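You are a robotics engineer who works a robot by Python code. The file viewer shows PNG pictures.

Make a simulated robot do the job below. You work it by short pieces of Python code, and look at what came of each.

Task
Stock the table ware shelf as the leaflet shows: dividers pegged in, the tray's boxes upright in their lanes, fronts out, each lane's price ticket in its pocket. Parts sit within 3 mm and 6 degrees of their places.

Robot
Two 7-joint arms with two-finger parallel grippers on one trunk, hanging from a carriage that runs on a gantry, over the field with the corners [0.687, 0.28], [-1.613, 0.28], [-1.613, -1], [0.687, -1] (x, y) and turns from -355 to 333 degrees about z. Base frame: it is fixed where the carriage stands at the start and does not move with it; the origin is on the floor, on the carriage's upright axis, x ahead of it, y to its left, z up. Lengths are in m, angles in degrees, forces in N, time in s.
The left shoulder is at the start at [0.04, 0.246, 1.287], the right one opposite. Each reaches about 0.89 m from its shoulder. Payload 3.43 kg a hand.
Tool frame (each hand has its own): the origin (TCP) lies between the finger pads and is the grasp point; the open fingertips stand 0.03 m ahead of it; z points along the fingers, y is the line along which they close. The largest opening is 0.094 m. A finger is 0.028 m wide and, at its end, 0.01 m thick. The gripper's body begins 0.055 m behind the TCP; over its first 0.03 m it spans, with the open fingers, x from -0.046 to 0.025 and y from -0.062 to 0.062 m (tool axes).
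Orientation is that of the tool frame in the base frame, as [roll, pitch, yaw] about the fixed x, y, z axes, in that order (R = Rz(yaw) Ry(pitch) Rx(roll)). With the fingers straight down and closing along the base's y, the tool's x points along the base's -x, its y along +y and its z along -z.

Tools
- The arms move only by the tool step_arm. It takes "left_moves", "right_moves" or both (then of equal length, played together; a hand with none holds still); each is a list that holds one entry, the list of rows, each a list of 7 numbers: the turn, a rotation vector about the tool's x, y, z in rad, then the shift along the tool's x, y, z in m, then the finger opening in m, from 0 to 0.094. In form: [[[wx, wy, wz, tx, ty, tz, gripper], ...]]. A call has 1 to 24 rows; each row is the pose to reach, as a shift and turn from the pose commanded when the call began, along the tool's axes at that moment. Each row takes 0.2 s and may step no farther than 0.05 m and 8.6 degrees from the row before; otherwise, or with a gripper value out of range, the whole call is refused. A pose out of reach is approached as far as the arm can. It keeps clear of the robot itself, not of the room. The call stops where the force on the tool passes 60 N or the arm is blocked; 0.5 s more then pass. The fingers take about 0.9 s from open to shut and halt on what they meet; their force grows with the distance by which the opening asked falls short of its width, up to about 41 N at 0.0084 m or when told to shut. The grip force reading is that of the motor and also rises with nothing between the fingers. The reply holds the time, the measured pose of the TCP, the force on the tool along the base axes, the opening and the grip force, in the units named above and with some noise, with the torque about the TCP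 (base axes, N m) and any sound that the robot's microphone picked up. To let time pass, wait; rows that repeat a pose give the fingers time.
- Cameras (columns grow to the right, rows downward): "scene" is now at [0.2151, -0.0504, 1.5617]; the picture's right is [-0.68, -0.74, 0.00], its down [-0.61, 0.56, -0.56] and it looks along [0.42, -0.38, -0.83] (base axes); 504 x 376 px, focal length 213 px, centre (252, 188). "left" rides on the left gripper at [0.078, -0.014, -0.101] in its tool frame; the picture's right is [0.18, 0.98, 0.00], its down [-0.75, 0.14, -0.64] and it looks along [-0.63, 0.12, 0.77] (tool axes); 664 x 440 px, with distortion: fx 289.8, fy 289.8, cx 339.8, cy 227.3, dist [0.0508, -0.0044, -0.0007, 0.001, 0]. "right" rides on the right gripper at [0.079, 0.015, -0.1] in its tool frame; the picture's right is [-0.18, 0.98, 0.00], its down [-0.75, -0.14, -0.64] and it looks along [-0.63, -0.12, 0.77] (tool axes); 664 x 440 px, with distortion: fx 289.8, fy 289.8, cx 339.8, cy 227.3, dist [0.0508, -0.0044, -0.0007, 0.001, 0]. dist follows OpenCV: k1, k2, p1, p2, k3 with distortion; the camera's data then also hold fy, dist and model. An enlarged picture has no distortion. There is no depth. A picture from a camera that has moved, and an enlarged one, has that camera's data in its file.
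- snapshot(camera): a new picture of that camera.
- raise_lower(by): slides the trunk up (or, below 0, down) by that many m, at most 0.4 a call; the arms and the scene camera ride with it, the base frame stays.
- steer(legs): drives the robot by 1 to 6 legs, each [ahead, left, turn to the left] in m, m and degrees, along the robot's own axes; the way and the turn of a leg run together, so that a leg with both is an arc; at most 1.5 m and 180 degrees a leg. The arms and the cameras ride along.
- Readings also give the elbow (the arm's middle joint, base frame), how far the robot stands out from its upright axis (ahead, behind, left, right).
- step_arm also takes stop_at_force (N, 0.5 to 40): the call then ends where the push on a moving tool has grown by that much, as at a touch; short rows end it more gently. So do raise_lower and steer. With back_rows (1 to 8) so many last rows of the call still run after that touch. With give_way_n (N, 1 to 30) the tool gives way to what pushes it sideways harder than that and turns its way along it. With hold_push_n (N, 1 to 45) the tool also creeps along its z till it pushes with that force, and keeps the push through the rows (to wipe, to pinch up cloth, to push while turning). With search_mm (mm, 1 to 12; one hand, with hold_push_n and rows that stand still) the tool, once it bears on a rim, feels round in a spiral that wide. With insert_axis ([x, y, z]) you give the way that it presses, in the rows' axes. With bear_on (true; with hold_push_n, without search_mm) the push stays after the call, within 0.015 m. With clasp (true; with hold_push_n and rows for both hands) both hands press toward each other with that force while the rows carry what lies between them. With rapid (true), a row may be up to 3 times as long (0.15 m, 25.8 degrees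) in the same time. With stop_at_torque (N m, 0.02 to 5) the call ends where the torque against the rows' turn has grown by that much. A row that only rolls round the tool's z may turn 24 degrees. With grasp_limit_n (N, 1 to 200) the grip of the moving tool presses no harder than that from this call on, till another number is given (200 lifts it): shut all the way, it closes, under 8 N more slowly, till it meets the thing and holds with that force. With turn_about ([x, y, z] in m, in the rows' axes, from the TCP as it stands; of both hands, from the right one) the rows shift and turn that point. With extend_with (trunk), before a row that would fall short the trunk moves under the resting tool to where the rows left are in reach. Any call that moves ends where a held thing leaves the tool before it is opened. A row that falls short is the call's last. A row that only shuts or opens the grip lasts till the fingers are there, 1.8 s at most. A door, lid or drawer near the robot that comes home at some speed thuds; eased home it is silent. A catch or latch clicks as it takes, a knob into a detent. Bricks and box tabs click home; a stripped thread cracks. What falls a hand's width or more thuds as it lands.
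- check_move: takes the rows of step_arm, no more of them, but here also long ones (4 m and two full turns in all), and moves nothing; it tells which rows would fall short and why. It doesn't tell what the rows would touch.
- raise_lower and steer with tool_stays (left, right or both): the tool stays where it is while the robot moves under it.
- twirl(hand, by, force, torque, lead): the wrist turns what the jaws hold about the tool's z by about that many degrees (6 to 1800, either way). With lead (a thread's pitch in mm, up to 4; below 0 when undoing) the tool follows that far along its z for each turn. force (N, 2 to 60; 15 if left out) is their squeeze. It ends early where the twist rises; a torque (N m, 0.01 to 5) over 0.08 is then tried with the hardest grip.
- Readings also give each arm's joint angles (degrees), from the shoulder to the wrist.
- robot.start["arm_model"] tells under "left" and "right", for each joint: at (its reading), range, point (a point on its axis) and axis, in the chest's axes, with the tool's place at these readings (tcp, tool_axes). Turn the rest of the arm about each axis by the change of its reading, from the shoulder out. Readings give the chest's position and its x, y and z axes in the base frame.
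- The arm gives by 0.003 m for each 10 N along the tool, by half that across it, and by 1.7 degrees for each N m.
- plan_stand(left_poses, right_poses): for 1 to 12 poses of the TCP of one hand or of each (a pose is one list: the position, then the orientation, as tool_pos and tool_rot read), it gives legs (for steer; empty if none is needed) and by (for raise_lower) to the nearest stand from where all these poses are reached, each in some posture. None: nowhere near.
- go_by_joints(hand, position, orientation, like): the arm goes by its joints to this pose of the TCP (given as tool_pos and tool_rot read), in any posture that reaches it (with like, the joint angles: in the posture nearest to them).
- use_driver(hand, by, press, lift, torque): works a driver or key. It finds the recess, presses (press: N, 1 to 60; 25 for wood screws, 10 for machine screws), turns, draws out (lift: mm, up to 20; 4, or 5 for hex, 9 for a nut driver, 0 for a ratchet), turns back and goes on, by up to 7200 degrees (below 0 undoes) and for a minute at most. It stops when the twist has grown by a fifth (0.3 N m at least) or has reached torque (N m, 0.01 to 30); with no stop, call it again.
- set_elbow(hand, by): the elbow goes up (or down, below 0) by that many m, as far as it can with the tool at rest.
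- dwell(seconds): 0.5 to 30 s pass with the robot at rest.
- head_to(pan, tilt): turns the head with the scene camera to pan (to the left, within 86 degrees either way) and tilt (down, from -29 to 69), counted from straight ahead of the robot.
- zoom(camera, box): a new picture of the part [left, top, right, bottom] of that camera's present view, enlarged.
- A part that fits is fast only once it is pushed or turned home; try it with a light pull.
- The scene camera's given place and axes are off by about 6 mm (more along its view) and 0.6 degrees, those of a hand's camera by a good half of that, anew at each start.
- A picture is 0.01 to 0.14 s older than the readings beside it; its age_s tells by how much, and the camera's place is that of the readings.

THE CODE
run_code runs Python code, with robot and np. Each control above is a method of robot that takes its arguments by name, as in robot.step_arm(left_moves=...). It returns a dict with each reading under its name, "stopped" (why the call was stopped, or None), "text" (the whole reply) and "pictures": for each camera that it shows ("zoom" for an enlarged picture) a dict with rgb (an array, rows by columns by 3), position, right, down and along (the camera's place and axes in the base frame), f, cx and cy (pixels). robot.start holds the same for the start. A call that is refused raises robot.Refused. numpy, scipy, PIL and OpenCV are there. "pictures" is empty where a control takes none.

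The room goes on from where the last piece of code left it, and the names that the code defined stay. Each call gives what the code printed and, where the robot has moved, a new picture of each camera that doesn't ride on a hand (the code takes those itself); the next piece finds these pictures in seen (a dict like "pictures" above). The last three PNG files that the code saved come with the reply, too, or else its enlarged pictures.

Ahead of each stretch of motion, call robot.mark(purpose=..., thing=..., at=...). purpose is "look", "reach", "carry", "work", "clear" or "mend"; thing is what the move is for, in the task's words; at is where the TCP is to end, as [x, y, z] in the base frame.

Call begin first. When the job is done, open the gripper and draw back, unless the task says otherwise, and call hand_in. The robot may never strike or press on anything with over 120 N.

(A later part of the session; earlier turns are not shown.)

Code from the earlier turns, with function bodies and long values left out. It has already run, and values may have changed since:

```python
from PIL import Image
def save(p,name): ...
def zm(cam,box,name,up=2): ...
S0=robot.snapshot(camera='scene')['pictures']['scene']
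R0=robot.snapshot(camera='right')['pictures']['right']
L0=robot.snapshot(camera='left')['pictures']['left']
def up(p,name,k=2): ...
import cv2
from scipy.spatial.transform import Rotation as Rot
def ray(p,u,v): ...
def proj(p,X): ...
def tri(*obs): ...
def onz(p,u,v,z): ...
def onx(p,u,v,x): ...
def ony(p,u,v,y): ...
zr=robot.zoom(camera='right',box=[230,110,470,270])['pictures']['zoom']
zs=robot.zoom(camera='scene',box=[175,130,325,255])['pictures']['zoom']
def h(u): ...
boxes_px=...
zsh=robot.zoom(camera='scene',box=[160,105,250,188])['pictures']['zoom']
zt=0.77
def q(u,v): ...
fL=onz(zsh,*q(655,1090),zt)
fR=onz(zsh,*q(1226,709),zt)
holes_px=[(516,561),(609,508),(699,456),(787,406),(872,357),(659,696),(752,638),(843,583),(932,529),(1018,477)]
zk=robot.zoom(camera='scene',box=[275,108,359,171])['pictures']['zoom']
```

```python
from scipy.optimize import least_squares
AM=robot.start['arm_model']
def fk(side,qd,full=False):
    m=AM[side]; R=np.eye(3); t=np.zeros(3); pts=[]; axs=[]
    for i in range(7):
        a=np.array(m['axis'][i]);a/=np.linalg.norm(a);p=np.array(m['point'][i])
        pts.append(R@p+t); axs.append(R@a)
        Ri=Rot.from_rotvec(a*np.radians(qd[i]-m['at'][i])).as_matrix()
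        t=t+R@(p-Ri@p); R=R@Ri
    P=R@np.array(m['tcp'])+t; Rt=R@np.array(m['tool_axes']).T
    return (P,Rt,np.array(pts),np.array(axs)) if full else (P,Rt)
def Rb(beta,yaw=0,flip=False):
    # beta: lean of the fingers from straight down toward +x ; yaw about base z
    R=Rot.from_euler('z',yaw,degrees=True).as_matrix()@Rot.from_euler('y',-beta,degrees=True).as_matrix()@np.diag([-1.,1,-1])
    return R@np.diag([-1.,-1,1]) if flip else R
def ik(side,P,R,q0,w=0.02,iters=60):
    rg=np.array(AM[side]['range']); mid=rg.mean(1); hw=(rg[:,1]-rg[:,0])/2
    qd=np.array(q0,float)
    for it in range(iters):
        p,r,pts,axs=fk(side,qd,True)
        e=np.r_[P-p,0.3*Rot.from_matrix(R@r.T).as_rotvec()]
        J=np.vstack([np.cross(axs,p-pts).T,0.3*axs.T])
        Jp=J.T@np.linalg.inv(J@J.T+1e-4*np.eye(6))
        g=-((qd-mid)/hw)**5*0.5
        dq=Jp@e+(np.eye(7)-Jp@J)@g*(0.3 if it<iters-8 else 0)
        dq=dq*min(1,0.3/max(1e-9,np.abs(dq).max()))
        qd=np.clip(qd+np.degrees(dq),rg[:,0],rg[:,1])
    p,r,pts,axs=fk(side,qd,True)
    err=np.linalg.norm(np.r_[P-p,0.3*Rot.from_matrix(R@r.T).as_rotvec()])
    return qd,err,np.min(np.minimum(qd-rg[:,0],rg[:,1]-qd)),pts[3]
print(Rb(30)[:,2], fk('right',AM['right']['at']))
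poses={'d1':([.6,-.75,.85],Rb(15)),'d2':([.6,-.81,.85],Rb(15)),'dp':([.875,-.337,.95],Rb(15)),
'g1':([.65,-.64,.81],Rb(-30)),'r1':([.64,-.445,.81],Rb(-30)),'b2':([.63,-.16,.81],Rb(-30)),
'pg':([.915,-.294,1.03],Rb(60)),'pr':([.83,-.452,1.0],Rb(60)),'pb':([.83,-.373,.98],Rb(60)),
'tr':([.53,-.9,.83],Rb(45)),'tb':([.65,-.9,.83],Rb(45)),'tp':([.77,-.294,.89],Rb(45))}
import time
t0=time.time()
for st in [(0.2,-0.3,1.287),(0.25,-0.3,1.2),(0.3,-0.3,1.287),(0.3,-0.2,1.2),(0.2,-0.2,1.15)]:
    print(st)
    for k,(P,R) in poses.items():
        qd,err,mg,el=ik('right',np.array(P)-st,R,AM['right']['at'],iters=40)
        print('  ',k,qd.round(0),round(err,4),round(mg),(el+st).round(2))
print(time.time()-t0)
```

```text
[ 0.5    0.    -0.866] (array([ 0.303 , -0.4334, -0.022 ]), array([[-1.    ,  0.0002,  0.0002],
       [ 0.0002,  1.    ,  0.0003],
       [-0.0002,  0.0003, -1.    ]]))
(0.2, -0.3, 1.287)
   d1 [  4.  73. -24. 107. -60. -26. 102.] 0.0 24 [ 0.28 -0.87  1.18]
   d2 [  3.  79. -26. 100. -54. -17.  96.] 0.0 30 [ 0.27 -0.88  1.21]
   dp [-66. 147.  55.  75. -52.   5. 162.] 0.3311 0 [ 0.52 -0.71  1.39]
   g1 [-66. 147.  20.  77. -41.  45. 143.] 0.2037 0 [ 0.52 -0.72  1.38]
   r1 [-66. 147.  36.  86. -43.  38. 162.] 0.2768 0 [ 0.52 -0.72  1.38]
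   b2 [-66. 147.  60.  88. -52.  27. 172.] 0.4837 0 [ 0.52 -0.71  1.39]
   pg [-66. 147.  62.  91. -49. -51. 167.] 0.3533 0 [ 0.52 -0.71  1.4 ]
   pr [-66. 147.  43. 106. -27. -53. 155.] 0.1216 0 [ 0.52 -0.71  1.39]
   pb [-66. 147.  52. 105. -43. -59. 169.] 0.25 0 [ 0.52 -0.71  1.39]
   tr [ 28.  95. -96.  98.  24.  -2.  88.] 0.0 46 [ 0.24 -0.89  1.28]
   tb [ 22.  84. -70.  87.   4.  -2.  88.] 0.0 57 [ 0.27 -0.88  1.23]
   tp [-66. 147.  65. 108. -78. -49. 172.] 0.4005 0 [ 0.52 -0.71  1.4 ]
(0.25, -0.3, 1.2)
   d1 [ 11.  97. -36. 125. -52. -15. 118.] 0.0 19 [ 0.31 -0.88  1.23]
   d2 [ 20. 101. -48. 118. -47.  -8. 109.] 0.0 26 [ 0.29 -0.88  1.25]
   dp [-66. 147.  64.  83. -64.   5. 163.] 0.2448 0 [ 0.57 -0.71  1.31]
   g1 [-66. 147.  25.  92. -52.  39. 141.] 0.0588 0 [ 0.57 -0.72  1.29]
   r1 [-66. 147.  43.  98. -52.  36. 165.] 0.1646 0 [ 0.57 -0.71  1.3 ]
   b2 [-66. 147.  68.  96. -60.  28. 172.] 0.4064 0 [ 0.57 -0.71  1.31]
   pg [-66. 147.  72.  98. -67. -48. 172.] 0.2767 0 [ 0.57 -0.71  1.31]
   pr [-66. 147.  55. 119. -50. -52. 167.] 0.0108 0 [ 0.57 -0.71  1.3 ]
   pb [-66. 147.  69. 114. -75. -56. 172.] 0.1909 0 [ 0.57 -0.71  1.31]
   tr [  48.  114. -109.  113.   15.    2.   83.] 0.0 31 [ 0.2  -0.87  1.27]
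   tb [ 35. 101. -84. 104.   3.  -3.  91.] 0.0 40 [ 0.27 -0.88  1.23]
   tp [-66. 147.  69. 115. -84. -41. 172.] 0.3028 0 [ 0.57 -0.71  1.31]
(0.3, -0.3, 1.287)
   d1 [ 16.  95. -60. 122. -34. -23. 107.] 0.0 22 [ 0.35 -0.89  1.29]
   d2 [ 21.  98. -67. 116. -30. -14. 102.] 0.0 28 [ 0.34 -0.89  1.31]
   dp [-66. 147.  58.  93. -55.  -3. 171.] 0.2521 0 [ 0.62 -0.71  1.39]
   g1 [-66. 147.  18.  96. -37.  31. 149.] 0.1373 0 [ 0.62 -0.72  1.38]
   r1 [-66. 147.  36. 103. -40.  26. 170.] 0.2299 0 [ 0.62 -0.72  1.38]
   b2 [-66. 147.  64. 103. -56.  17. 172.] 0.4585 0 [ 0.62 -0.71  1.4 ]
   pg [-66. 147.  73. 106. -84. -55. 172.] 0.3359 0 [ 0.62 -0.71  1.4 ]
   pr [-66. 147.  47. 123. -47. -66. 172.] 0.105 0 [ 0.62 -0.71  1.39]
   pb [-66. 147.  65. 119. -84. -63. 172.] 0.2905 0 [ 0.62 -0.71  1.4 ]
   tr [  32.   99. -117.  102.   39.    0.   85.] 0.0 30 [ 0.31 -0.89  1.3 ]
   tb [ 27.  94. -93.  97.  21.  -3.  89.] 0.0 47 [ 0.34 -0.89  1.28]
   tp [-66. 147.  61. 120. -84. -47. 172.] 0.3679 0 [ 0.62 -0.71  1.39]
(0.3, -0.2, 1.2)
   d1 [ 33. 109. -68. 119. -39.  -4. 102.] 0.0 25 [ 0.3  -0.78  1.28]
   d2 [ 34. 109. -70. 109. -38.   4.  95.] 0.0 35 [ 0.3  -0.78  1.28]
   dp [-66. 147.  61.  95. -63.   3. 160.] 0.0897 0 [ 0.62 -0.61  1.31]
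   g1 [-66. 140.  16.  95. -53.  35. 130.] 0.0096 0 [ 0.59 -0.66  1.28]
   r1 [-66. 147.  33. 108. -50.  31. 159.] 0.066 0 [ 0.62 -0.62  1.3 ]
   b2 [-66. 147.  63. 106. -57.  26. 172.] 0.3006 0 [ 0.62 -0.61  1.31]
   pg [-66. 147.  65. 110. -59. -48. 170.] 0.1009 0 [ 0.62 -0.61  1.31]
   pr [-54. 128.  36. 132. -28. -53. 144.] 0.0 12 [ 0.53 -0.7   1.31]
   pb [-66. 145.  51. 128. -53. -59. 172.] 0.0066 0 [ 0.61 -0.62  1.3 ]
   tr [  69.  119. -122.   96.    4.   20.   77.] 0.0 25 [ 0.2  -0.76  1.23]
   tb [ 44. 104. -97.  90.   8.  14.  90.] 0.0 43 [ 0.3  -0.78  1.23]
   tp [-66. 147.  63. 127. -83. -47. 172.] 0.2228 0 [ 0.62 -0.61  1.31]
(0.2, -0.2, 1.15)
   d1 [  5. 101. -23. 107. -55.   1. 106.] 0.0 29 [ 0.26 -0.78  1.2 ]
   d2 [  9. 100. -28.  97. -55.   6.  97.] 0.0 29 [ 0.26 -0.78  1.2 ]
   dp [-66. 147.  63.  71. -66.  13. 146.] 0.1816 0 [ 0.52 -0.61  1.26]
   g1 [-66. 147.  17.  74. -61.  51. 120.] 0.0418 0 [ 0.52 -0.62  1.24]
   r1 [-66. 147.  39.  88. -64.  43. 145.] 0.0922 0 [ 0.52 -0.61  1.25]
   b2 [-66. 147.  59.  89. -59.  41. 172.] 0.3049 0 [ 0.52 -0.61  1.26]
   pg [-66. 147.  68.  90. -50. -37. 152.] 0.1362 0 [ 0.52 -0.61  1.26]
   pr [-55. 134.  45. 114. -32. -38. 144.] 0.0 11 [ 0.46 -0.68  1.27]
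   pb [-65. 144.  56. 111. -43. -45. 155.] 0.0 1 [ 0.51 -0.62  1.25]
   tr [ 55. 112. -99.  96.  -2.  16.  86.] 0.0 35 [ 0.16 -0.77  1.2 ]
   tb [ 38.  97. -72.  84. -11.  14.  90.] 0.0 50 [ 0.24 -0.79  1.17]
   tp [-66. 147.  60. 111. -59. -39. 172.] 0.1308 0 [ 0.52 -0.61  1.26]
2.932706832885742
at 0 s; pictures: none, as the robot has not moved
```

```python
seeds=[[45,40,0,90,-30,0,60],[60,60,-40,90,0,0,80],[30,70,-30,100,-50,0,100],[80,20,20,90,-30,0,40],[90,90,-90,90,0,0,90],[120,0,90,80,-60,40,100]]
def bestik(side,P,R):
    out=[ik(side,P,R,s,iters=40) for s in seeds]
    out.sort(key=lambda o:(o[1]>0.002,-o[2] if o[1]<=0.002 else o[1]))
    return out[0]
for st in [(0.25,-0.3,1.2),(0.33,-0.25,1.2),(0.3,-0.2,1.15)]:
    print(st)
    for k,(P,R) in poses.items():
        qd,err,mg,el=bestik('right',np.array(P)-st,R)
        print('  ',k,qd.round(0),round(err,4),round(mg),(el+st).round(2))
```

```text
(0.25, -0.3, 1.2)
   d1 [ 64.  94. -85. 124. -58. -17. 116.] 0.0 20 [ 0.3  -0.89  1.2 ]
   d2 [ 64.  98. -85. 117. -55. -10. 106.] 0.0 27 [ 0.28 -0.89  1.21]
   dp [ 96.   7. -99.  65. -77.  -4. 148.] 0.0 7 [ 0.63 -0.56  1.23]
   g1 [  93.   41. -126.   85.  -80.   26.  129.] 0.0 4 [ 0.56 -0.75  1.2 ]
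   r1 [  89.   22. -117.   89.  -76.   27.  153.] 0.0 8 [ 0.61 -0.65  1.18]
   b2 [  83.  -23. -121.   43.  -77.   44.  158.] 0.0353 0 [ 0.59 -0.39  1.15]
   pg [ 62.  13. -59.  90. -39. -76.  98.] 0.0 36 [ 0.59 -0.6   1.06]
   pr [ 39.  36. -40. 119. -47. -75.  97.] 0.0 25 [ 0.49 -0.73  0.99]
   pb [ 52.  30. -59. 112. -45. -80. 108.] 0.0 32 [ 0.54 -0.69  1.02]
   tr [  3. 112. -82. 112.  35.  -2.  92.] 0.0 32 [ 0.29 -0.87  1.3 ]
   tb [  3. 104. -59. 104.  12.  -3.  97.] 0.0 40 [ 0.3  -0.88  1.26]
   tp [ 36.  17. -63. 108.  -2. -89.  66.] 0.0 26 [ 0.5  -0.62  0.94]
(0.33, -0.25, 1.2)
   d1 [ 60. 111. -90. 129. -47. -12. 103.] 0.0 15 [ 0.29 -0.82  1.24]
   d2 [ 61. 112. -90. 119. -46.  -5.  95.] 0.0 25 [ 0.28 -0.82  1.25]
   dp [ 101.   22. -104.   95.  -75.   -5.  163.] 0.0 9 [ 0.69 -0.59  1.26]
   g1 [  93.   57. -124.  100.  -82.   16.  129.] 0.0 2 [ 0.57 -0.77  1.19]
   r1 [  87.   37. -115.  109.  -75.   18.  160.] 0.0 9 [ 0.66 -0.68  1.17]
   b2 [  76.   -6. -100.   78.  -82.   18.  172.] 0.0085 0 [ 0.69 -0.43  1.11]
   pg [ 45.  22. -54. 113.  -6. -87.  63.] 0.0 28 [ 0.61 -0.6   0.98]
   pr [ 71.  54. -75. 135. -74. -66. 153.] 0.0 9 [ 0.58 -0.75  1.14]
   pb [ 33.  36. -45. 131. -46. -86. 101.] 0.0 13 [ 0.55 -0.68  0.97]
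   tr [  4. 111. -98. 104.  49.   7.  94.] 0.0 35 [ 0.36 -0.82  1.29]
   tb [ 13. 108. -81. 101.  24.   5.  95.] 0.0 39 [ 0.36 -0.83  1.28]
   tp [ 23.  21. -49. 124. -43. -95.  95.] 0.0 20 [ 0.51 -0.6   0.91]
(0.3, -0.2, 1.15)
   d1 [ 62. 111. -79. 121. -57.  -3. 101.] 0.0 23 [ 0.26 -0.77  1.2 ]
   d2 [ 24. 117. -60. 112. -36.   9. 100.] 0.0 30 [ 0.3  -0.76  1.27]
   dp [ 108.   26. -106.   92.  -75.    2.  155.] 0.0 9 [ 0.64 -0.57  1.24]
   g1 [116.   1. 145. 103.  26.  45. 169.] 0.0 2 [ 0.66 -0.47  1.27]
   r1 [  99.   41. -121.  108.  -77.   26.  152.] 0.0 7 [ 0.61 -0.65  1.18]
   b2 [  85.    2. -102.   87.  -81.   26.  172.] 0.0104 0 [ 0.68 -0.43  1.12]
   pg [ 39.  15. -32. 113. -17. -87.  52.] 0.0 28 [ 0.57 -0.52  0.91]
   pr [ 58.  60. -49. 132. -72. -56. 136.] 0.0 12 [ 0.51 -0.73  1.07]
   pb [ 18.  17. -12. 131. -48. -84.  68.] 0.0 13 [ 0.47 -0.54  0.85]
   tr [ 14. 117. -96.  99.  38.  16.  99.] 0.0 30 [ 0.31 -0.76  1.27]
   tb [  62.  110. -101.   95.   -8.   15.   84.] 0.0 37 [ 0.26 -0.77  1.19]
   tp [ 12.  11. -25. 128. -47. -97.  73.] 0.0 16 [ 0.44 -0.5   0.83]
at 0 s; pictures: none, as the robot has not moved
```

```python
seeds=[[45,40,0,90,-30,0,0],[60,60,-40,90,0,0,-40],[30,70,-30,100,-50,0,-60],[80,20,20,90,-30,0,40],[90,90,-90,90,0,0,-90],[120,0,90,80,-60,40,0],[40,20,60,90,0,60,0]]
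posesF={'d1':([.6,-.75,.85],Rb(30,0,1)),'d2':([.6,-.81,.85],Rb(30,0,1)),'dp':([.875,-.337,.95],Rb(30,0,1)),
'g1':([.65,-.64,.81],Rb(-10,0,1)),'r1':([.64,-.445,.81],Rb(-10,0,1)),'b2':([.63,-.16,.81],Rb(-10,0,1)),
'pg':([.915,-.294,1.03],Rb(80,0,1)),'pr':([.83,-.452,1.0],Rb(80,0,1)),'pb':([.83,-.373,.98],Rb(80,0,1)),
'tr':([.53,-.9,.83],Rb(45,0,1)),'tb':([.65,-.9,.83],Rb(45,0,1)),'tp':([.77,-.294,.89],Rb(45,0,1))}
for st in [(0.2,-0.3,1.25),(0.25,-0.2,1.25),(0.25,-0.4,1.2)]:
    print(st)
    for k,(P,R) in posesF.items():
        qd,err,mg,el=bestik('right',np.array(P)-st,R)
        print('  ',k,qd.round(0),round(err,4),round(mg),(el+st).round(2))
zg=robot.zoom(camera='scene',box=[320,20,480,175])['pictures']['zoom']
im=Image.fromarray((255*(np.asarray(zg['rgb'])/255.)**0.6).astype(np.uint8)); im.resize((im.width*3,im.height*3),Image.LANCZOS).save('s.png')
```

```text
(0.2, -0.3, 1.25)
   d1 [-31.  67.  13. 117. -47. -31. -91.] 0.0 27 [ 0.2  -0.86  1.13]
   d2 [ 55.  94. -92. 112. -25. -16. -83.] 0.0 32 [ 0.24 -0.89  1.25]
   dp [ 83.   9. -90.  63. -66. -28. -43.] 0.0 18 [ 0.58 -0.57  1.21]
   g1 [  80.   48. -108.   87.  -72.    1.  -52.] 0.0 12 [ 0.48 -0.78  1.2 ]
   r1 [  83.   25. -113.   89.  -69.    3.  -26.] 0.0 15 [ 0.56 -0.66  1.2 ]
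   b2 [  73.  -22. -103.   40.  -78.    4.  -27.] 0.0 1 [ 0.53 -0.39  1.16]
   pg [  72.   14.  -99.   78.   23.  -63. -102.] 0.0 37 [ 0.56 -0.6   1.14]
   pr [  54.   40.  -89.  104.   48.  -54. -132.] 0.0 36 [ 0.47 -0.74  1.08]
   pb [  66.   26. -109.   95.   56.  -64. -125.] 0.0 28 [ 0.53 -0.67  1.11]
   tr [ -4. 102. -68. 103.  28.  -4. -87.] 0.0 41 [ 0.25 -0.88  1.29]
   tb [ 47.  89. -93.  92.   1.  -3. -90.] 0.0 52 [ 0.26 -0.88  1.23]
   tp [ 50.  16. -70.  92. -42. -74. -69.] 0.0 39 [ 0.5  -0.61  1.04]
(0.25, -0.2, 1.25)
   d1 [ 53. 102. -95. 112. -18. -10. -88.] 0.0 32 [ 0.26 -0.78  1.27]
   d2 [ 53. 102. -95. 103. -18.  -1. -91.] 0.0 41 [ 0.26 -0.78  1.27]
   dp [ 86.  29. -95.  88. -66. -28. -36.] 0.0 18 [ 0.6  -0.58  1.23]
   g1 [ 91.  -9. 126.  94.  56.   9.   7.] 0.0 14 [ 0.63 -0.42  1.24]
   r1 [  80.   44. -110.  103.  -71.   -4.  -32.] 0.0 13 [ 0.55 -0.66  1.19]
   b2 [  81.    0. -111.   83.  -69.    3.   -7.] 0.0 15 [ 0.62 -0.42  1.18]
   pg [  66.   32.  -96.   97.   39.  -62. -120.] 0.0 45 [ 0.57 -0.6   1.12]
   pr [  55.   59.  -95.  116.   48.  -48. -126.] 0.0 28 [ 0.45 -0.72  1.13]
   pb [  41.   43.  -82.  111.   57.  -49. -146.] 0.0 26 [ 0.47 -0.66  1.05]
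   tr [  6. 100. -85.  86.  35.  11. -81.] 0.0 47 [ 0.29 -0.79  1.28]
   tb [  9.  92. -64.  78.  10.  13. -87.] 0.0 55 [ 0.31 -0.79  1.24]
   tp [ 43.  34. -65. 111. -46. -74. -66.] 0.0 33 [ 0.5  -0.61  1.04]
(0.25, -0.4, 1.2)
   d1 [108. -13. 137. 138.  62. -44. -29.] 0.0 6 [ 0.62 -0.59  1.28]
   d2 [107.  -1. 131. 133.  66. -37. -39.] 0.0 11 [ 0.62 -0.67  1.28]
   dp [ 94.  -3. -98.  64. -72. -21. -24.] 0.0 12 [ 0.63 -0.6   1.22]
   g1 [  90.   44. -113.  107.  -72.    2.  -28.] 0.0 12 [ 0.55 -0.86  1.19]
   r1 [  90.   14. -113.   99.  -68.    7.   -6.] 0.0 16 [ 0.63 -0.7   1.19]
   b2 [  80.  -23. -109.   38.  -78.   15.  -14.] 0.1522 0 [ 0.58 -0.49  1.14]
   pg [ 77.   3. -98.  79.  16. -76. -97.] 0.0 26 [ 0.62 -0.63  1.12]
   pr [  93.   23. -129.  112.   41.  -85.  -96.] 0.0 18 [ 0.61 -0.76  1.2 ]
   pb [  86.   13. -119.  103.   21.  -88.  -82.] 0.0 27 [ 0.62 -0.7   1.16]
   tr [ -44.   19.   53.  126.  -60.  -21. -130.] 0.0 18 [ 0.09 -0.78  0.96]
   tb [ -36.   43.   33.  116.  -45.  -26. -118.] 0.0 28 [ 0.17 -0.89  0.99]
   tp [  44.    3.  -71.   94.    1.  -90. -110.] 0.0 25 [ 0.53 -0.64  0.96]
at 0 s; pictures: s.png
```

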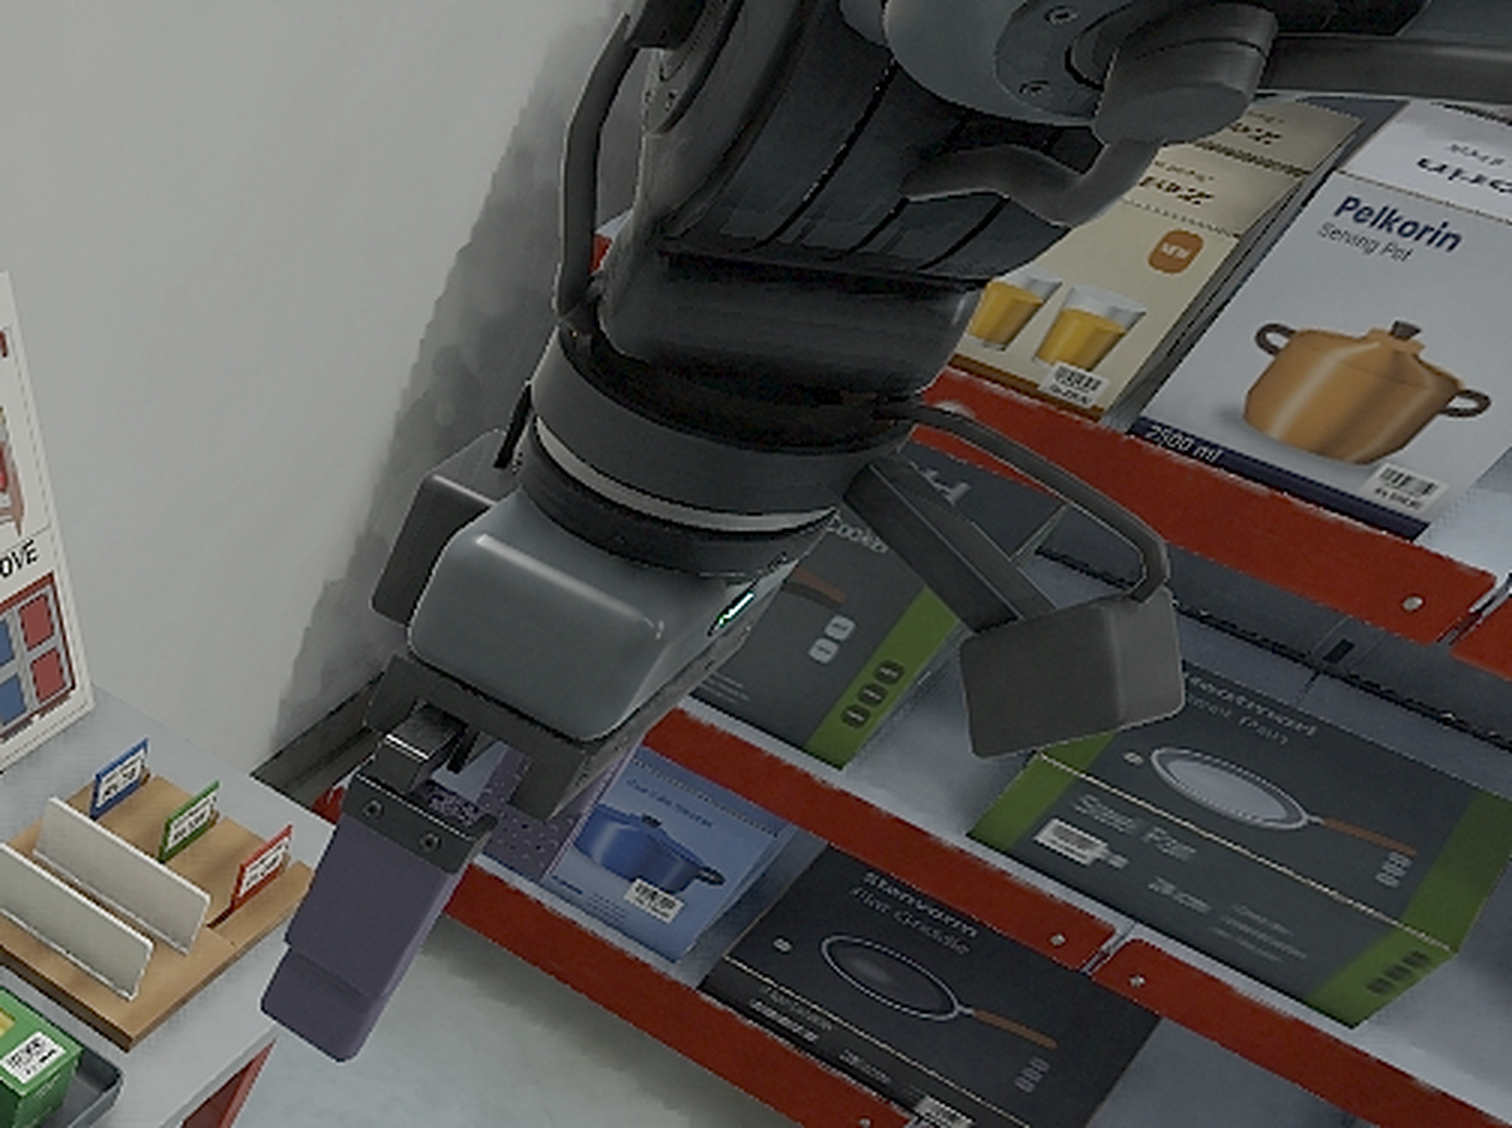

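```python
st=robot.start
def pose(r,side):
    return np.array(r[side+'_tool_pos']),Rot.from_euler('xyz',r[side+'_tool_rot'],degrees=True).as_matrix()
def totool(p,P,R):
    q=dict(p); q['position']=R.T@(p['position']-P)
    for k in('right','down','along'): q[k]=R.T@p[k]
    return q
Lt=totool(L0,*pose(st,'left'))
for uv in [(508,281),(470,278),(437,330),(402,333),(366,383),(292,475),(277,479),(228,545),(892,350),(922,352),(968,420),(995,425),(1103,580),(347,515),(1110,608),(250,668),(1216,764)]:
    print(uv,onx(Lt,uv[0]/2,uv[1]/2,0.014))
Zt=totool(zg,*pose(st,'right'))
for uv,y in [((263,1010),.057),((350,1060),.057),((288,943),.062),((345,812),.064),((465,872),.064),((365,722),.05),((555,815),.05),((410,635),.05),((610,740),.05),((372,605),.03),((428,478),.03),((962,645),.036),((975,755),.036),((1183,712),.036),((1168,592),.036),((532,400),0.025),((910,425),-.02),((555,300),0.02),((975,300),-0.02)]:
    print(uv,ony(Zt,uv[0]/3,uv[1]/3,y))
```

```text
(508, 281) [ 0.014  -0.0458  0.0302]
(470, 278) [ 0.014  -0.0538  0.0283]
(437, 330) [ 0.014  -0.0536  0.0034]
(402, 333) [ 0.014  -0.059   0.0002]
(366, 383) [ 0.014  -0.0587 -0.0172]
(292, 475) [ 0.014  -0.0591 -0.0404]
(277, 479) [ 0.014  -0.0604 -0.0415]
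(228, 545) [ 0.014  -0.06   -0.0531]
(892, 350) [0.014  0.0494 0.0288]
(922, 352) [0.014  0.0579 0.0304]
(968, 420) [0.014  0.0587 0.0015]
(995, 425) [0.014  0.0647 0.0011]
(1103, 580) [ 0.014   0.0643 -0.0404]
(347, 515) [ 0.014  -0.0496 -0.0464]
(1110, 608) [ 0.014  0.062 -0.046]
(250, 668) [ 0.014  -0.0497 -0.0681]
(1216, 764) [ 0.014   0.0614 -0.0683]
(263, 1010) [-0.0197  0.057   0.0343]
(350, 1060) [0.0083 0.057  0.0319]
(288, 943) [-0.0195  0.062   0.0038]
(345, 812) [-0.0195  0.064  -0.0423]
(465, 872) [ 0.0123  0.064  -0.0446]
(365, 722) [-0.0289  0.05   -0.0559]
(555, 815) [ 0.0202  0.05   -0.0585]
(410, 635) [-0.0275  0.05   -0.0806]
(610, 740) [ 0.022   0.05   -0.0803]
(372, 605) [-0.0461  0.03   -0.0699]
(428, 478) [-0.0454  0.03   -0.1025]
(962, 645) [ 0.0644  0.036  -0.1192]
(975, 755) [ 0.0782  0.036  -0.1022]
(1183, 712) [ 0.0991  0.036  -0.1238]
(1168, 592) [ 0.0847  0.036  -0.1401]
(532, 400) [-0.0327  0.025  -0.1232]
(910, 425) [ 0.0267 -0.02   -0.1251]
(555, 300) [-0.0387  0.02   -0.1398]
(975, 300) [ 0.0239 -0.02   -0.1487]
at 0 s; pictures: none, as the robot has not moved
```

```python
PR={'d1':([.6,-.75,.85],Rb(12)),'d2':([.6,-.81,.85],Rb(12)),'dp':([.875,-.337,.95],Rb(12)),'dpu':([.85,-.409,1.02],Rb(12)),
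'g1':([.66,-.64,.81],Rb(-23)),'b1':([.64,-.545,.81],Rb(-23)),'r1':([.64,-.445,.81],Rb(-23)),
'pg':([.9,-.294,1.03],Rb(67)),'pr':([.82,-.452,1.0],Rb(67)),'pb':([.82,-.373,.98],Rb(67)),'pre':([.7,-.452,1.08],Rb(67)),
'tr':([.52,-.9,.83],Rb(35)),'tb':([.65,-.9,.83],Rb(35)),'tp':([.77,-.294,.89],Rb(35))}
PL={'g2':([.65,-.35,.81],Rb(-23)),'r2':([.64,-.255,.81],Rb(-23)),'b2':([.63,-.16,.81],Rb(-23)),
'pg':([.82,-.294,1.03],Rb(67)),'pr':([.82,-.452,1.0],Rb(67)),'pb':([.82,-.373,.98],Rb(67))}
sR=[[80,30,-100,90,-60,0,130],[60,60,-80,100,-40,0,100],[60,20,-60,90,-40,-60,100]]
def mir(q): return [q[0],q[1],-q[2],q[3],-q[4],q[5],-q[6]]
def bik(side,P,R):
    ss=sR if side=='right' else [mir(s) for s in sR]+[[s[0],s[1],-s[2],s[3],-s[4],-s[5],-s[6]] for s in sR]
    out=[ik(side,P,R,s,iters=30) for s in ss]
    out.sort(key=lambda o:(o[1]>0.002,-o[2] if o[1]<=0.002 else o[1]))
    return out[0]
t0=time.time()
for s_ in [(0.2,-0.36,1.2),(0.25,-0.36,1.287),(0.2,-0.36,1.12)]:
    print(s_)
    for side,PP in(('right',PR),('left',PL)):
      for k,(P,R) in PP.items():
        qd,err,mg,el=bik(side,np.array(P)-s_,R)
        print('  ',side,k,qd.round(0),round(err,4),round(mg),(el+s_).round(2))
print(time.time()-t0)
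```

```text
(0.2, -0.36, 1.2)
   right d1 [ 79.  78. -95. 120. -68. -17. 128.] 0.0 16 [ 0.34 -0.93  1.18]
   right d2 [ 77.  84. -93. 114. -65. -13. 117.] 0.0 19 [ 0.3  -0.94  1.18]
   right dp [ 76. -15. -20.  21. -67. -78.  89.] 0.0 8 [ 0.56 -0.51  1.15]
   right dpu [ 106.    2. -107.   53.  -78.   13.  142.] 0.0 6 [ 0.57 -0.59  1.28]
   right g1 [  91.   33. -121.   78.  -78.   23.  133.] 0.0 6 [ 0.54 -0.77  1.19]
   right b1 [  90.   26. -116.   84.  -76.   22.  146.] 0.0 8 [ 0.56 -0.73  1.19]
   right r1 [  88.   13. -113.   77.  -76.   24.  153.] 0.0 8 [ 0.58 -0.65  1.17]
   right pg [ 71.   7. -76.  77. -16. -71.  91.] 0.0 30 [ 0.56 -0.62  1.09]
   right pr [ 75.  36. -86. 109. -34. -71. 120.] 0.0 35 [ 0.52 -0.78  1.13]
   right pb [ 74.  22. -88. 100. -35. -76. 122.] 0.0 39 [ 0.55 -0.71  1.11]
   right pre [ 32.  19. -33. 134. -46. -97.  84.] 0.0 10 [ 0.43 -0.7   0.94]
   right tr [  61.  111. -104.  120.  -13.  -11.   87.] 0.0 24 [ 0.16 -0.93  1.24]
   right tb [ 65.  93. -95. 105. -25. -11.  95.] 0.0 39 [ 0.25 -0.95  1.19]
   right tp [ 40.  -4. -42.  83. -51. -89.  93.] 0.0 19 [ 0.47 -0.56  0.96]
   left g2 [  27.  -11.  -30.   78.   25. -115.    7.] 0.0909 0 [ 0.41 -0.19  0.92]
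   left r2 [  23.   -1.  -26.   90.   25. -115.    1.] 0.1256 0 [ 0.4  -0.13  0.9 ]
   left b2 [ 107.  -23.  147.   93.   51.   33. -148.] 0.047 0 [ 0.55 -0.23  1.27]
   left pg [ 26.  -5. -37. 106.  60. -59. -29.] 0.0 18 [ 0.41 -0.16  0.91]
   left pr [ 36. -16. -54.  81.  67. -52. -15.] 0.0 7 [ 0.44 -0.23  0.95]
   left pb [ 26. -10. -45.  94.  60. -50. -20.] 0.0 13 [ 0.41 -0.19  0.91]
(0.25, -0.36, 1.287)
   right d1 [ 49.  80. -81. 119. -53. -27. 119.] 0.0 25 [ 0.36 -0.94  1.23]
   right d2 [ 48.  86. -81. 114. -48. -20. 110.] 0.0 30 [ 0.33 -0.94  1.25]
   right dp [ 83.  -6. -93.  42. -75. -11. 137.] 0.0 9 [ 0.62 -0.54  1.25]
   right dpu [  96.   10. -102.   71.  -76.   -1.  151.] 0.0 8 [ 0.63 -0.64  1.32]
   right g1 [  77.   36. -113.   80.  -75.   11.  133.] 0.0 9 [ 0.57 -0.78  1.21]
   right b1 [  75.   28. -110.   84.  -75.    9.  146.] 0.0 9 [ 0.59 -0.74  1.2 ]
   right r1 [  74.   15. -108.   77.  -75.   10.  153.] 0.0 9 [ 0.61 -0.66  1.18]
   right pg [ 67.  10. -90.  83.  -2. -73.  92.] 0.0 33 [ 0.6  -0.63  1.16]
   right pr [  71.   36. -109.  112.   28.  -74.   78.] 0.0 32 [ 0.56 -0.78  1.18]
   right pb [  71.   22. -110.  103.   18.  -80.   90.] 0.0 35 [ 0.59 -0.71  1.17]
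   right pre [ 38.  33. -55. 137. -59. -98. 120.] 0.0 7 [ 0.49 -0.77  1.06]
   right tr [ -2. 101. -74. 113.  21. -12.  89.] 0.0 31 [ 0.3  -0.94  1.32]
   right tb [ 50.  90. -99. 102.  -6. -12.  91.] 0.0 42 [ 0.31 -0.94  1.26]
   right tp [ 39.   5. -60.  86. -42. -82. 102.] 0.0 28 [ 0.51 -0.61  1.03]
   left g2 [  18.   -9.  -35.   77.   34. -115.    2.] 0.0288 0 [ 0.41 -0.18  0.98]
   left r2 [  12.    0.  -28.   89.   30. -115.   -2.] 0.0524 0 [ 0.39 -0.13  0.96]
   left b2 [   7.    8.  -19.   95.   28. -115.  -10.] 0.0638 0 [ 0.36 -0.08  0.96]
   left pg [  9.  -5. -36. 110.  51. -47. -25.] 0.0 18 [ 0.37 -0.16  0.96]
   left pr [ 19. -17. -52.  84.  63. -38. -15.] 0.0 6 [ 0.41 -0.24  0.99]
   left pb [ 10. -11. -43.  96.  53. -36. -19.] 0.0 12 [ 0.37 -0.2   0.97]
(0.2, -0.36, 1.12)
   right d1 [ 95.  80. -97. 125. -79.  -9. 134.] 0.0 5 [ 0.33 -0.93  1.12]
   right d2 [ 90.  86. -92. 118. -79.  -7. 121.] 0.0 5 [ 0.29 -0.94  1.12]
   right dp [ 85. -17.  -9.  15. -71. -86.  90.] 0.0 6 [ 0.56 -0.5   1.12]
   right dpu [ 115.   -2. -115.   49.  -80.   26.  140.] 0.0 4 [ 0.55 -0.57  1.25]
   right g1 [ 105.   34. -126.   86.  -79.   31.  136.] 0.0 5 [ 0.53 -0.77  1.18]
   right b1 [ 102.   27. -120.   92.  -77.   31.  150.] 0.0 7 [ 0.55 -0.73  1.17]
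   right r1 [  99.   14. -115.   86.  -76.   32.  158.] 0.0 8 [ 0.57 -0.66  1.16]
   right pg [ 74.   5. -65.  78. -31. -74.  95.] 0.0 28 [ 0.57 -0.6   1.04]
   right pr [ 53.  27. -46. 112. -44. -79.  95.] 0.0 32 [ 0.5  -0.74  0.95]
   right pb [ 64.  19. -62. 103. -49. -82. 113.] 0.0 33 [ 0.54 -0.69  0.99]
   right pre [  34.    3.  -23.  134.  -40. -106.   59.] 0.0 9 [ 0.45 -0.61  0.85]
   right tr [ 76. 120. -98. 127. -35.  -8.  91.] 0.0 17 [ 0.1  -0.92  1.15]
   right tb [ 77.  98. -92. 111. -41. -10.  98.] 0.0 33 [ 0.22 -0.95  1.12]
   right tp [  38.  -11.  -32.   89.  -43. -101.   76.] 0.0 12 [ 0.46 -0.52  0.88]
   left g2 [  33.  -10.  -31.   86.   25. -115.   10.] 0.1732 0 [ 0.44 -0.19  0.86]
   left r2 [ 119.  -23.  147.   95.   61.   38. -134.] 0.1423 0 [ 0.53 -0.23  1.25]
   left b2 [ 119.  -23.  147.   99.   55.   39. -148.] 0.0583 0 [ 0.53 -0.23  1.25]
   left pg [ 52.  18. -58. 109.  50. -85.  10.] 0.0 30 [ 0.51 -0.04  0.93]
   left pr [ 64.   3. -76.  90.  35. -86.  41.] 0.0 26 [ 0.55 -0.13  0.98]
   left pb [ 58.  12. -73. 100.  50. -83.  24.] 0.0 32 [ 0.53 -0.07  0.95]
8.526359558105469
at 0 s; pictures: none, as the robot has not moved
```

```python
for k,c in dict(r2=[(248,369),(314,326),(473,492),(406,545)],b2=[(144,487),(208,440),(334,560),(269,616)]).items():
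    print(k,np.array([onz(zs,u/2,v/2,0.83 if k=='r2' else 0.82) for u,v in c]).T)
def follow(side,q0,st_,way,hd=0):
    Rh=Rot.from_euler('z',hd,degrees=True).as_matrix()
    qd=np.array(q0,float); res=[]
    for name,P,R in way:
        P=Rh.T@(np.array(P)-st_); R=Rh.T@R
        p0,r0=fk(side,qd); rv=Rot.from_matrix(R@r0.T).as_rotvec()
        n=int(max(np.linalg.norm(P-p0)/0.04,np.linalg.norm(rv)/0.14))+1
        mm=99;me=0
        for i in range(1,n+1):
            qd,err,mg,el=ik(side,p0+(P-p0)*i/n,Rot.from_rotvec(rv*i/n).as_matrix()@r0,qd,iters=11)
            mm=min(mm,mg);me=max(me,err)
        res.append((name,qd.round(0),round(me,4),round(mm),(Rh@el+st_).round(2)))
    return res
A=-22
way=[('d1',[.6,-.75,.85],Rb(15)),('up',[.6,-.75,1.],Rb(15)),('dpu',[.87,-.337,1.02],Rb(15)),('dp',[.875,-.337,.95],Rb(15)),('up',[.6,-.75,1.],Rb(15)),('d2',[.6,-.81,.85],Rb(15)),('dpu',[.87,-.409,1.02],Rb(15)),
('g1',[.66,-.64,.81],Rb(A)),('pre',[.72,-.294,1.1],Rb(90+A)),('pg',[.9,-.294,1.03],Rb(90+A)),('pre',[.72,-.294,1.1],Rb(90+A)),('b2',[.63,-.16,.81],Rb(A)),('pb',[.82,-.373,.99],Rb(90+A)),('r2',[.64,-.255,.81],Rb(A)),('pre',[.72,-.452,1.06],Rb(90+A)),('tr',[.52,-.9,.83],Rb(35)),('tp',[.77,-.294,.89],Rb(35))]
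for s_ in [(0.24,-0.28,1.287),(0.24,-0.22,1.287),(0.28,-0.25,1.34)]:
    print(s_)
    for r in follow('right',[50,70,-80,110,-50,-20,110],np.array(s_),way): print('  ',*r)
```

```text
r2 [[ 0.6951  0.6933  0.5198  0.5201]
 [-0.2408 -0.2961 -0.2918 -0.2361]
 [ 0.83    0.83    0.83    0.83  ]]
b2 [[ 0.672   0.6732  0.547   0.5443]
 [-0.1389 -0.1901 -0.1985 -0.146 ]
 [ 0.82    0.82    0.82    0.82  ]]
(0.24, -0.28, 1.287)
   d1 [ 44.  88. -79. 112. -43. -19. 106.] 0.0 31 [ 0.32 -0.86  1.26]
   up [ 54.  97. -63. 125. -67.  -8. 117.] 0.0 17 [ 0.28 -0.87  1.31]
   dpu [  95.   10. -100.   66.  -75.   -4.  146.] 0.0062 0 [ 0.62 -0.55  1.31]
   dp [  87.    8. -101.   60.  -70.   -9.  142.] 0.0 12 [ 0.62 -0.54  1.26]
   up [ 88.  96. -94. 124. -72. -10. 116.] 0.0 11 [ 0.27 -0.87  1.29]
   d2 [  66.   91. -101.  105.  -41.  -11.   99.] 0.0 19 [ 0.3  -0.87  1.27]
   dpu [ 92.  21. -96.  72. -77.  -8. 141.] 0.0 7 [ 0.61 -0.62  1.3 ]
   g1 [  78.   42. -114.   75.  -75.   12.  122.] 0.0 7 [ 0.54 -0.73  1.22]
   pre [  90.   -5. -105.  120.  -84.  -71.  172.] 0.2796 0 [ 0.61 -0.47  1.28]
   pg [  79.   19. -101.   91.  -21.  -68.  120.] 0.0 12 [ 0.6  -0.61  1.22]
   pre [  57.   26.  -76.  126.  -27. -100.  104.] 0.0 15 [ 0.55 -0.65  1.12]
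   b2 [  19.  -23.  -28.   62.    4. -109.   33.] 0.0299 0 [ 0.41 -0.38  1.01]
   pb [  62.   35. -102.  108.   41.  -70.   61.] 0.0 4 [ 0.54 -0.69  1.14]
   r2 [  14.  -17.  -23.   76.    1. -115.   27.] 0.0002 0 [ 0.39 -0.42  0.98]
   pre [ 103.   47. -130.  137.  -16.  -81.  132.] 0.0 1 [ 0.53 -0.76  1.32]
   tr [ 117.   52. -147.  141.  -84. -103.  172.] 0.5508 0 [ 0.49 -0.78  1.37]
   tp [ 28.  14. -51.  97. -23. -81.  75.] 0.0 4 [ 0.46 -0.58  1.  ]
(0.24, -0.22, 1.287)
   d1 [ 43.  91. -78. 105. -41. -11.  99.] 0.0 34 [ 0.3  -0.81  1.27]
   up [ 51. 101. -63. 116. -63.  -3. 107.] 0.0 21 [ 0.26 -0.8   1.32]
   dpu [ 94.  19. -98.  72. -75.  -6. 143.] 0.0043 0 [ 0.61 -0.55  1.3 ]
   dp [  87.   17. -100.   67.  -69.  -10.  139.] 0.0 12 [ 0.61 -0.54  1.26]
   up [ 84. 100. -90. 116. -70.  -6. 105.] 0.0 12 [ 0.25 -0.81  1.29]
   d2 [ 64.  91. -99.  96. -40.  -4.  93.] 0.0 21 [ 0.3  -0.81  1.27]
   dpu [ 91.  29. -94.  75. -77.  -9. 136.] 0.0 7 [ 0.59 -0.6   1.29]
   g1 [  78.   46. -115.   69.  -75.   13.  113.] 0.0 7 [ 0.53 -0.69  1.22]
   pre [ 44.  17. -60. 128. -84. -91. 151.] 0.2029 0 [ 0.52 -0.54  1.06]
   pg [  83.   28. -106.   97.  -17.  -65.  120.] 0.0 14 [ 0.59 -0.6   1.24]
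   pre [ 57.  37. -75. 133. -25. -95. 104.] 0.0 11 [ 0.52 -0.65  1.14]
   b2 [  15.  -19.  -28.   72.    8. -113.   26.] 0.0 2 [ 0.39 -0.34  0.99]
   pb [ 37.  41. -72. 112.  39. -59.  41.] 0.0 3 [ 0.45 -0.66  1.07]
   r2 [  11.  -13.  -18.   83.   -1. -115.   23.] 0.0185 0 [ 0.37 -0.38  0.97]
   pre [ 21.  60. -60. 138.  45. -62.  33.] 0.0 1 [ 0.36 -0.75  1.11]
   tr [ -1.  99. -73.  88.  20.   9.  96.] 0.0 5 [ 0.29 -0.81  1.31]
   tp [ 32.  22. -48.  99. -55. -75. 105.] 0.0 22 [ 0.47 -0.57  1.02]
(0.28, -0.25, 1.34)
   d1 [ 36.  89. -83. 108. -29. -17.  99.] 0.0 33 [ 0.35 -0.83  1.31]
   up [ 44. 104. -69. 124. -49. -10. 109.] 0.0 20 [ 0.29 -0.83  1.39]
   dpu [ 86.  19. -95.  78. -76. -15. 148.] 0.0 1 [ 0.65 -0.58  1.31]
   dp [ 79.  17. -96.  72. -69. -19. 143.] 0.0 12 [ 0.65 -0.56  1.27]
   up [ 69. 103. -90. 123. -56. -12. 107.] 0.0 13 [ 0.28 -0.83  1.36]
   d2 [ 51.  90. -99.  99. -28.  -8.  94.] 0.0 25 [ 0.34 -0.84  1.32]
   dpu [ 82.  29. -89.  83. -77. -18. 142.] 0.0 7 [ 0.63 -0.63  1.3 ]
   g1 [  67.   47. -108.   73.  -72.    5.  117.] 0.0 7 [ 0.55 -0.72  1.23]
   pre [  41.   24.  -65.  129.  -68. -106.  134.] 0.1096 0 [ 0.54 -0.61  1.11]
   pg [  87.   18. -120.   96.  -25.  -70.  142.] 0.0 16 [ 0.65 -0.57  1.31]
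   pre [  66.   31.  -96.  131.  -25. -101.  119.] 0.0 13 [ 0.6  -0.64  1.21]
   b2 [  11.  -20.  -29.   67.    2. -105.   33.] 0.0 3 [ 0.41 -0.36  1.04]
   pb [  62.   35. -116.  108.   61.  -66.   54.] 0.0 7 [ 0.57 -0.67  1.19]
   r2 [   6.  -14.  -19.   79.   -9. -110.   32.] 0.0 5 [ 0.38 -0.4   1.02]
   pre [ 109.   30. -147.  138.  -35.  -88.  172.] 0.0206 0 [ 0.61 -0.65  1.41]
   tr [ 107.   48. -147.  132.  -84. -105.  172.] 0.5687 0 [ 0.56 -0.74  1.38]
   tp [ 37.  24. -68.  99. -39. -73. 108.] 0.0 5 [ 0.52 -0.61  1.09]
at 0 s; pictures: none, as the robot has not moved
```

```python
_A={s:[np.array(a)/np.linalg.norm(a) for a in AM[s]['axis']] for s in AM}
_K={s:[np.array([[0,-a[2],a[1]],[a[2],0,-a[0]],[-a[1],a[0],0]]) for a in _A[s]] for s in AM}
_K2={s:[k@k for k in _K[s]] for s in AM}
_P={s:[np.array(p) for p in AM[s]['point']] for s in AM}
_T={s:(np.array(AM[s]['tcp']),Rot.from_matrix(np.array(AM[s]['tool_axes']).T).as_matrix()) for s in AM}
I3=np.eye(3)
def fk(side,qd,full=False):
    d=np.radians(np.array(qd)-AM[side]['at']); S=np.sin(d);C=1-np.cos(d)
    R=I3; t=np.zeros(3); pts=np.zeros((7,3)); axs=np.zeros((7,3))
    for i in range(7):
        p=_P[side][i]; pts[i]=R@p+t; axs[i]=R@_A[side][i]
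        R=R@(I3+S[i]*_K[side][i]+C[i]*_K2[side][i]); t=pts[i]-R@p
    P=R@_T[side][0]+t; Rt=R@_T[side][1]
    return (P,Rt,pts,axs) if full else (P,Rt)
A=-15
way=[('d1',[.6,-.75,.85],Rb(15)),('up',[.6,-.75,1.],Rb(15)),('dpu',[.87,-.337,1.02],Rb(15)),('dp',[.875,-.337,.95],Rb(15)),('up',[.6,-.75,1.],Rb(15)),('d2',[.6,-.81,.85],Rb(15)),('up',[.6,-.75,1.],Rb(15)),('dpu',[.87,-.409,1.02],Rb(15)),
('g1',[.66,-.64,.81],Rb(A)),('pre',[.77,-.294,1.1],Rb(90+A)),('pg',[.9,-.294,1.03],Rb(90+A)),('pre',[.77,-.294,1.05],Rb(90+A)),('b2',[.63,-.17,.81],Rb(A)),('pb',[.82,-.373,.99],Rb(90+A)),('r2',[.64,-.265,.81],Rb(A)),('pre',[.74,-.452,1.05],Rb(90+A)),('tr',[.52,-.9,.83],Rb(35)),('tp',[.77,-.294,.89],Rb(35))]
t0=time.time();res=[]
for x in (0.16,0.22,0.28):
  for y in (-0.22,-0.3):
    for z in (1.29,1.37):
      for hd in (0,20):
        s_=np.array([x,y,z])
        # keep the shoulder where it would be at heading 0
        Rh=Rot.from_euler('z',hd,degrees=True).as_matrix(); sh=np.array([.04,-.246,0]); s2=s_+sh-Rh@sh
        q0=ik('right',Rh.T@(np.array([.6,-.75,.85])-s2),Rh.T@Rb(15),[30,60,-50,90,-30,-20,80])[0]
        r=follow('right',q0,s2,way,hd)
        res.append((s_,hd,s2,r)); print(s_,hd,max(a[2] for a in r),[a[3] for a in r])
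print(time.time()-t0)
```

```text
[ 0.16 -0.22  1.29] 0 0.0015 [30, 10, 0, 13, 11, 19, 13, 7, 9, 13, 35, 30, 2, 6, 5, 6, 21, 34]
[ 0.16 -0.22  1.29] 20 0.0156 [50, 32, 0, 11, 9, 28, 25, 2, 5, 13, 40, 35, 10, 12, 4, 5, 22, 32]
[ 0.16 -0.22  1.37] 0 0.0 [37, 21, 6, 4, 4, 26, 22, 8, 9, 9, 37, 31, 4, 8, 13, 15, 32, 42]
[ 0.16 -0.22  1.37] 20 0.0 [55, 39, 3, 6, 8, 44, 41, 5, 6, 11, 48, 31, 16, 19, 21, 16, 32, 46]
[ 0.16 -0.3   1.29] 0 0.055 [27, 5, 0, 0, 13, 18, 11, 7, 8, 12, 31, 35, 0, 3, 2, 5, 19, 30]
[ 0.16 -0.3   1.29] 20 0.0205 [42, 29, 0, 0, 12, 21, 18, 3, 6, 13, 38, 35, 9, 12, 10, 9, 19, 29]
[ 0.16 -0.3   1.37] 0 0.1032 [36, 15, 4, 9, 6, 12, 7, 8, 17, 18, 27, 25, 0, 6, 5, 9, 30, 31]
[ 0.16 -0.3   1.37] 20 0.0151 [50, 34, 2, 9, 0, 11, 7, 8, 17, 19, 38, 26, 8, 10, 16, 18, 31, 42]
[ 0.22 -0.22  1.29] 0 0.0136 [40, 26, 0, 12, 12, 21, 16, 4, 9, 14, 22, 22, 5, 8, 2, 4, 13, 25]
[ 0.22 -0.22  1.29] 20 0.023 [40, 22, 0, 9, 11, 30, 30, 0, 4, 13, 20, 20, 6, 8, 1, 3, 13, 25]
[ 0.22 -0.22  1.37] 0 0.0 [46, 34, 3, 14, 14, 36, 31, 9, 11, 10, 14, 2, 6, 10, 11, 14, 24, 37]
[ 0.22 -0.22  1.37] 20 0.0 [51, 31, 1, 12, 13, 38, 34, 6, 8, 7, 18, 2, 13, 16, 15, 16, 25, 37]
[ 0.22 -0.3   1.29] 0 0.5334 [33, 14, 0, 12, 10, 18, 13, 4, 9, 0, 27, 26, 0, 4, 5, 0, 0, 5]
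[ 0.22 -0.3   1.29] 20 0.5467 [32, 18, 0, 11, 9, 23, 20, 0, 6, 0, 25, 26, 6, 10, 5, 0, 0, 2]
[ 0.22 -0.3   1.37] 0 0.5578 [43, 25, 1, 15, 12, 30, 26, 8, 10, 17, 24, 18, 0, 5, 7, 0, 0, 0]
[ 0.22 -0.3   1.37] 20 0.4759 [43, 24, 0, 14, 11, 29, 25, 6, 8, 19, 28, 21, 9, 13, 15, 0, 0, 19]
[ 0.28 -0.22  1.29] 0 0.7706 [34, 21, 0, 11, 12, 23, 22, 1, 8, 0, 10, 18, 4, 0, 0, 0, 0, 0]
[ 0.28 -0.22  1.29] 20 0.8096 [33, 14, 2, 0, 0, 1, 0, 0, 0, 0, 0, 0, 0, 0, 0, 0, 0, 0]
[ 0.28 -0.22  1.37] 0 0.0006 [45, 26, 0, 12, 15, 32, 27, 7, 9, 10, 10, 0, 9, 13, 12, 8, 14, 29]
[ 0.28 -0.22  1.37] 20 0.0065 [44, 25, 0, 9, 14, 30, 26, 4, 6, 8, 9, 0, 12, 14, 12, 1, 6, 29]
[ 0.28 -0.3   1.29] 0 0.5139 [24, 10, 0, 11, 10, 15, 11, 0, 9, 0, 17, 16, 1, 6, 3, 5, 0, 3]
[ 0.28 -0.3   1.29] 20 0.4779 [23, 9, 0, 10, 9, 14, 10, 0, 6, 0, 16, 16, 6, 4, 3, 5, 0, 5]
[ 0.28 -0.3   1.37] 0 0.5229 [36, 16, 0, 13, 12, 21, 17, 6, 9, 14, 20, 18, 2, 0, 9, 0, 0, 1]
[ 0.28 -0.3   1.37] 20 0.5139 [35, 15, 0, 11, 12, 20, 16, 4, 7, 10, 18, 18, 8, 0, 12, 0, 0, 0]
29.041834592819214
at 0 s; pictures: none, as the robot has not moved
```

```python
import pickle
def mosaic(cam,box,k=6):
    # sharp k-times mosaic of part of the scene camera's view, as one virtual pinhole picture
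    base=robot.snapshot(camera=cam)['pictures'][cam]
    H,W=base['rgb'].shape[:2]; tw,th=W//k,int(round(H/k))
    l,t,r,b=box; f=base['f']*k
    out=np.zeros(((b-t)*k,(r-l)*k,3),np.float32); wt=np.zeros(out.shape[:2],np.float32)
    V=dict(position=base['position'],right=base['right'],down=base['down'],along=base['along'],f=f,cx=(base['cx']-l)*k,cy=(base['cy']-t)*k)
    xs=list(range(l,r-tw,tw-4))+[r-tw]; ys=list(range(t,b-th,th-4))+[b-th]
    for x in xs:
        for y in ys:
            p=robot.zoom(camera=cam,box=[x,y,x+tw,y+th])['pictures']['zoom']
            s=f/p['f']; M=np.array([[s,0,V['cx']-s*(p['cx']-0.5)-0.5],[0,s,V['cy']-s*(p['cy']-0.5)-0.5]])
            im=np.asarray(p['rgb']).astype(np.float32); w=np.ones(im.shape[:2],np.float32); w[:3]=w[-3:]=0; w[:,:3]=w[:,-3:]=0
            w2=cv2.warpAffine(w,M,(out.shape[1],out.shape[0]))
            out+=cv2.warpAffine(im,M,(out.shape[1],out.shape[0]),flags=cv2.INTER_CUBIC)*w2[...,None]; wt+=w2
    V['rgb']=np.clip(out/np.maximum(wt,1e-3)[...,None],0,255).astype(np.uint8)
    return V
M0=mosaic('scene',[140,50,350,260]); print(M0['rgb'].shape)
save(M0,'m0.png')
Z0r=[robot.zoom(camera='right',box=b)['pictures']['zoom'] for b in ([240,135,400,241],[380,120,540,226],[110,150,270,256])]
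pickle.dump(dict(M0=M0,Z0r=Z0r,zr=zr,R0=R0,L0=L0,start={k:v for k,v in robot.start.items()}),open('v0.pkl','wb'))
```

```text
(1260, 1260, 3)
at 0 s; pictures: m0.png
```

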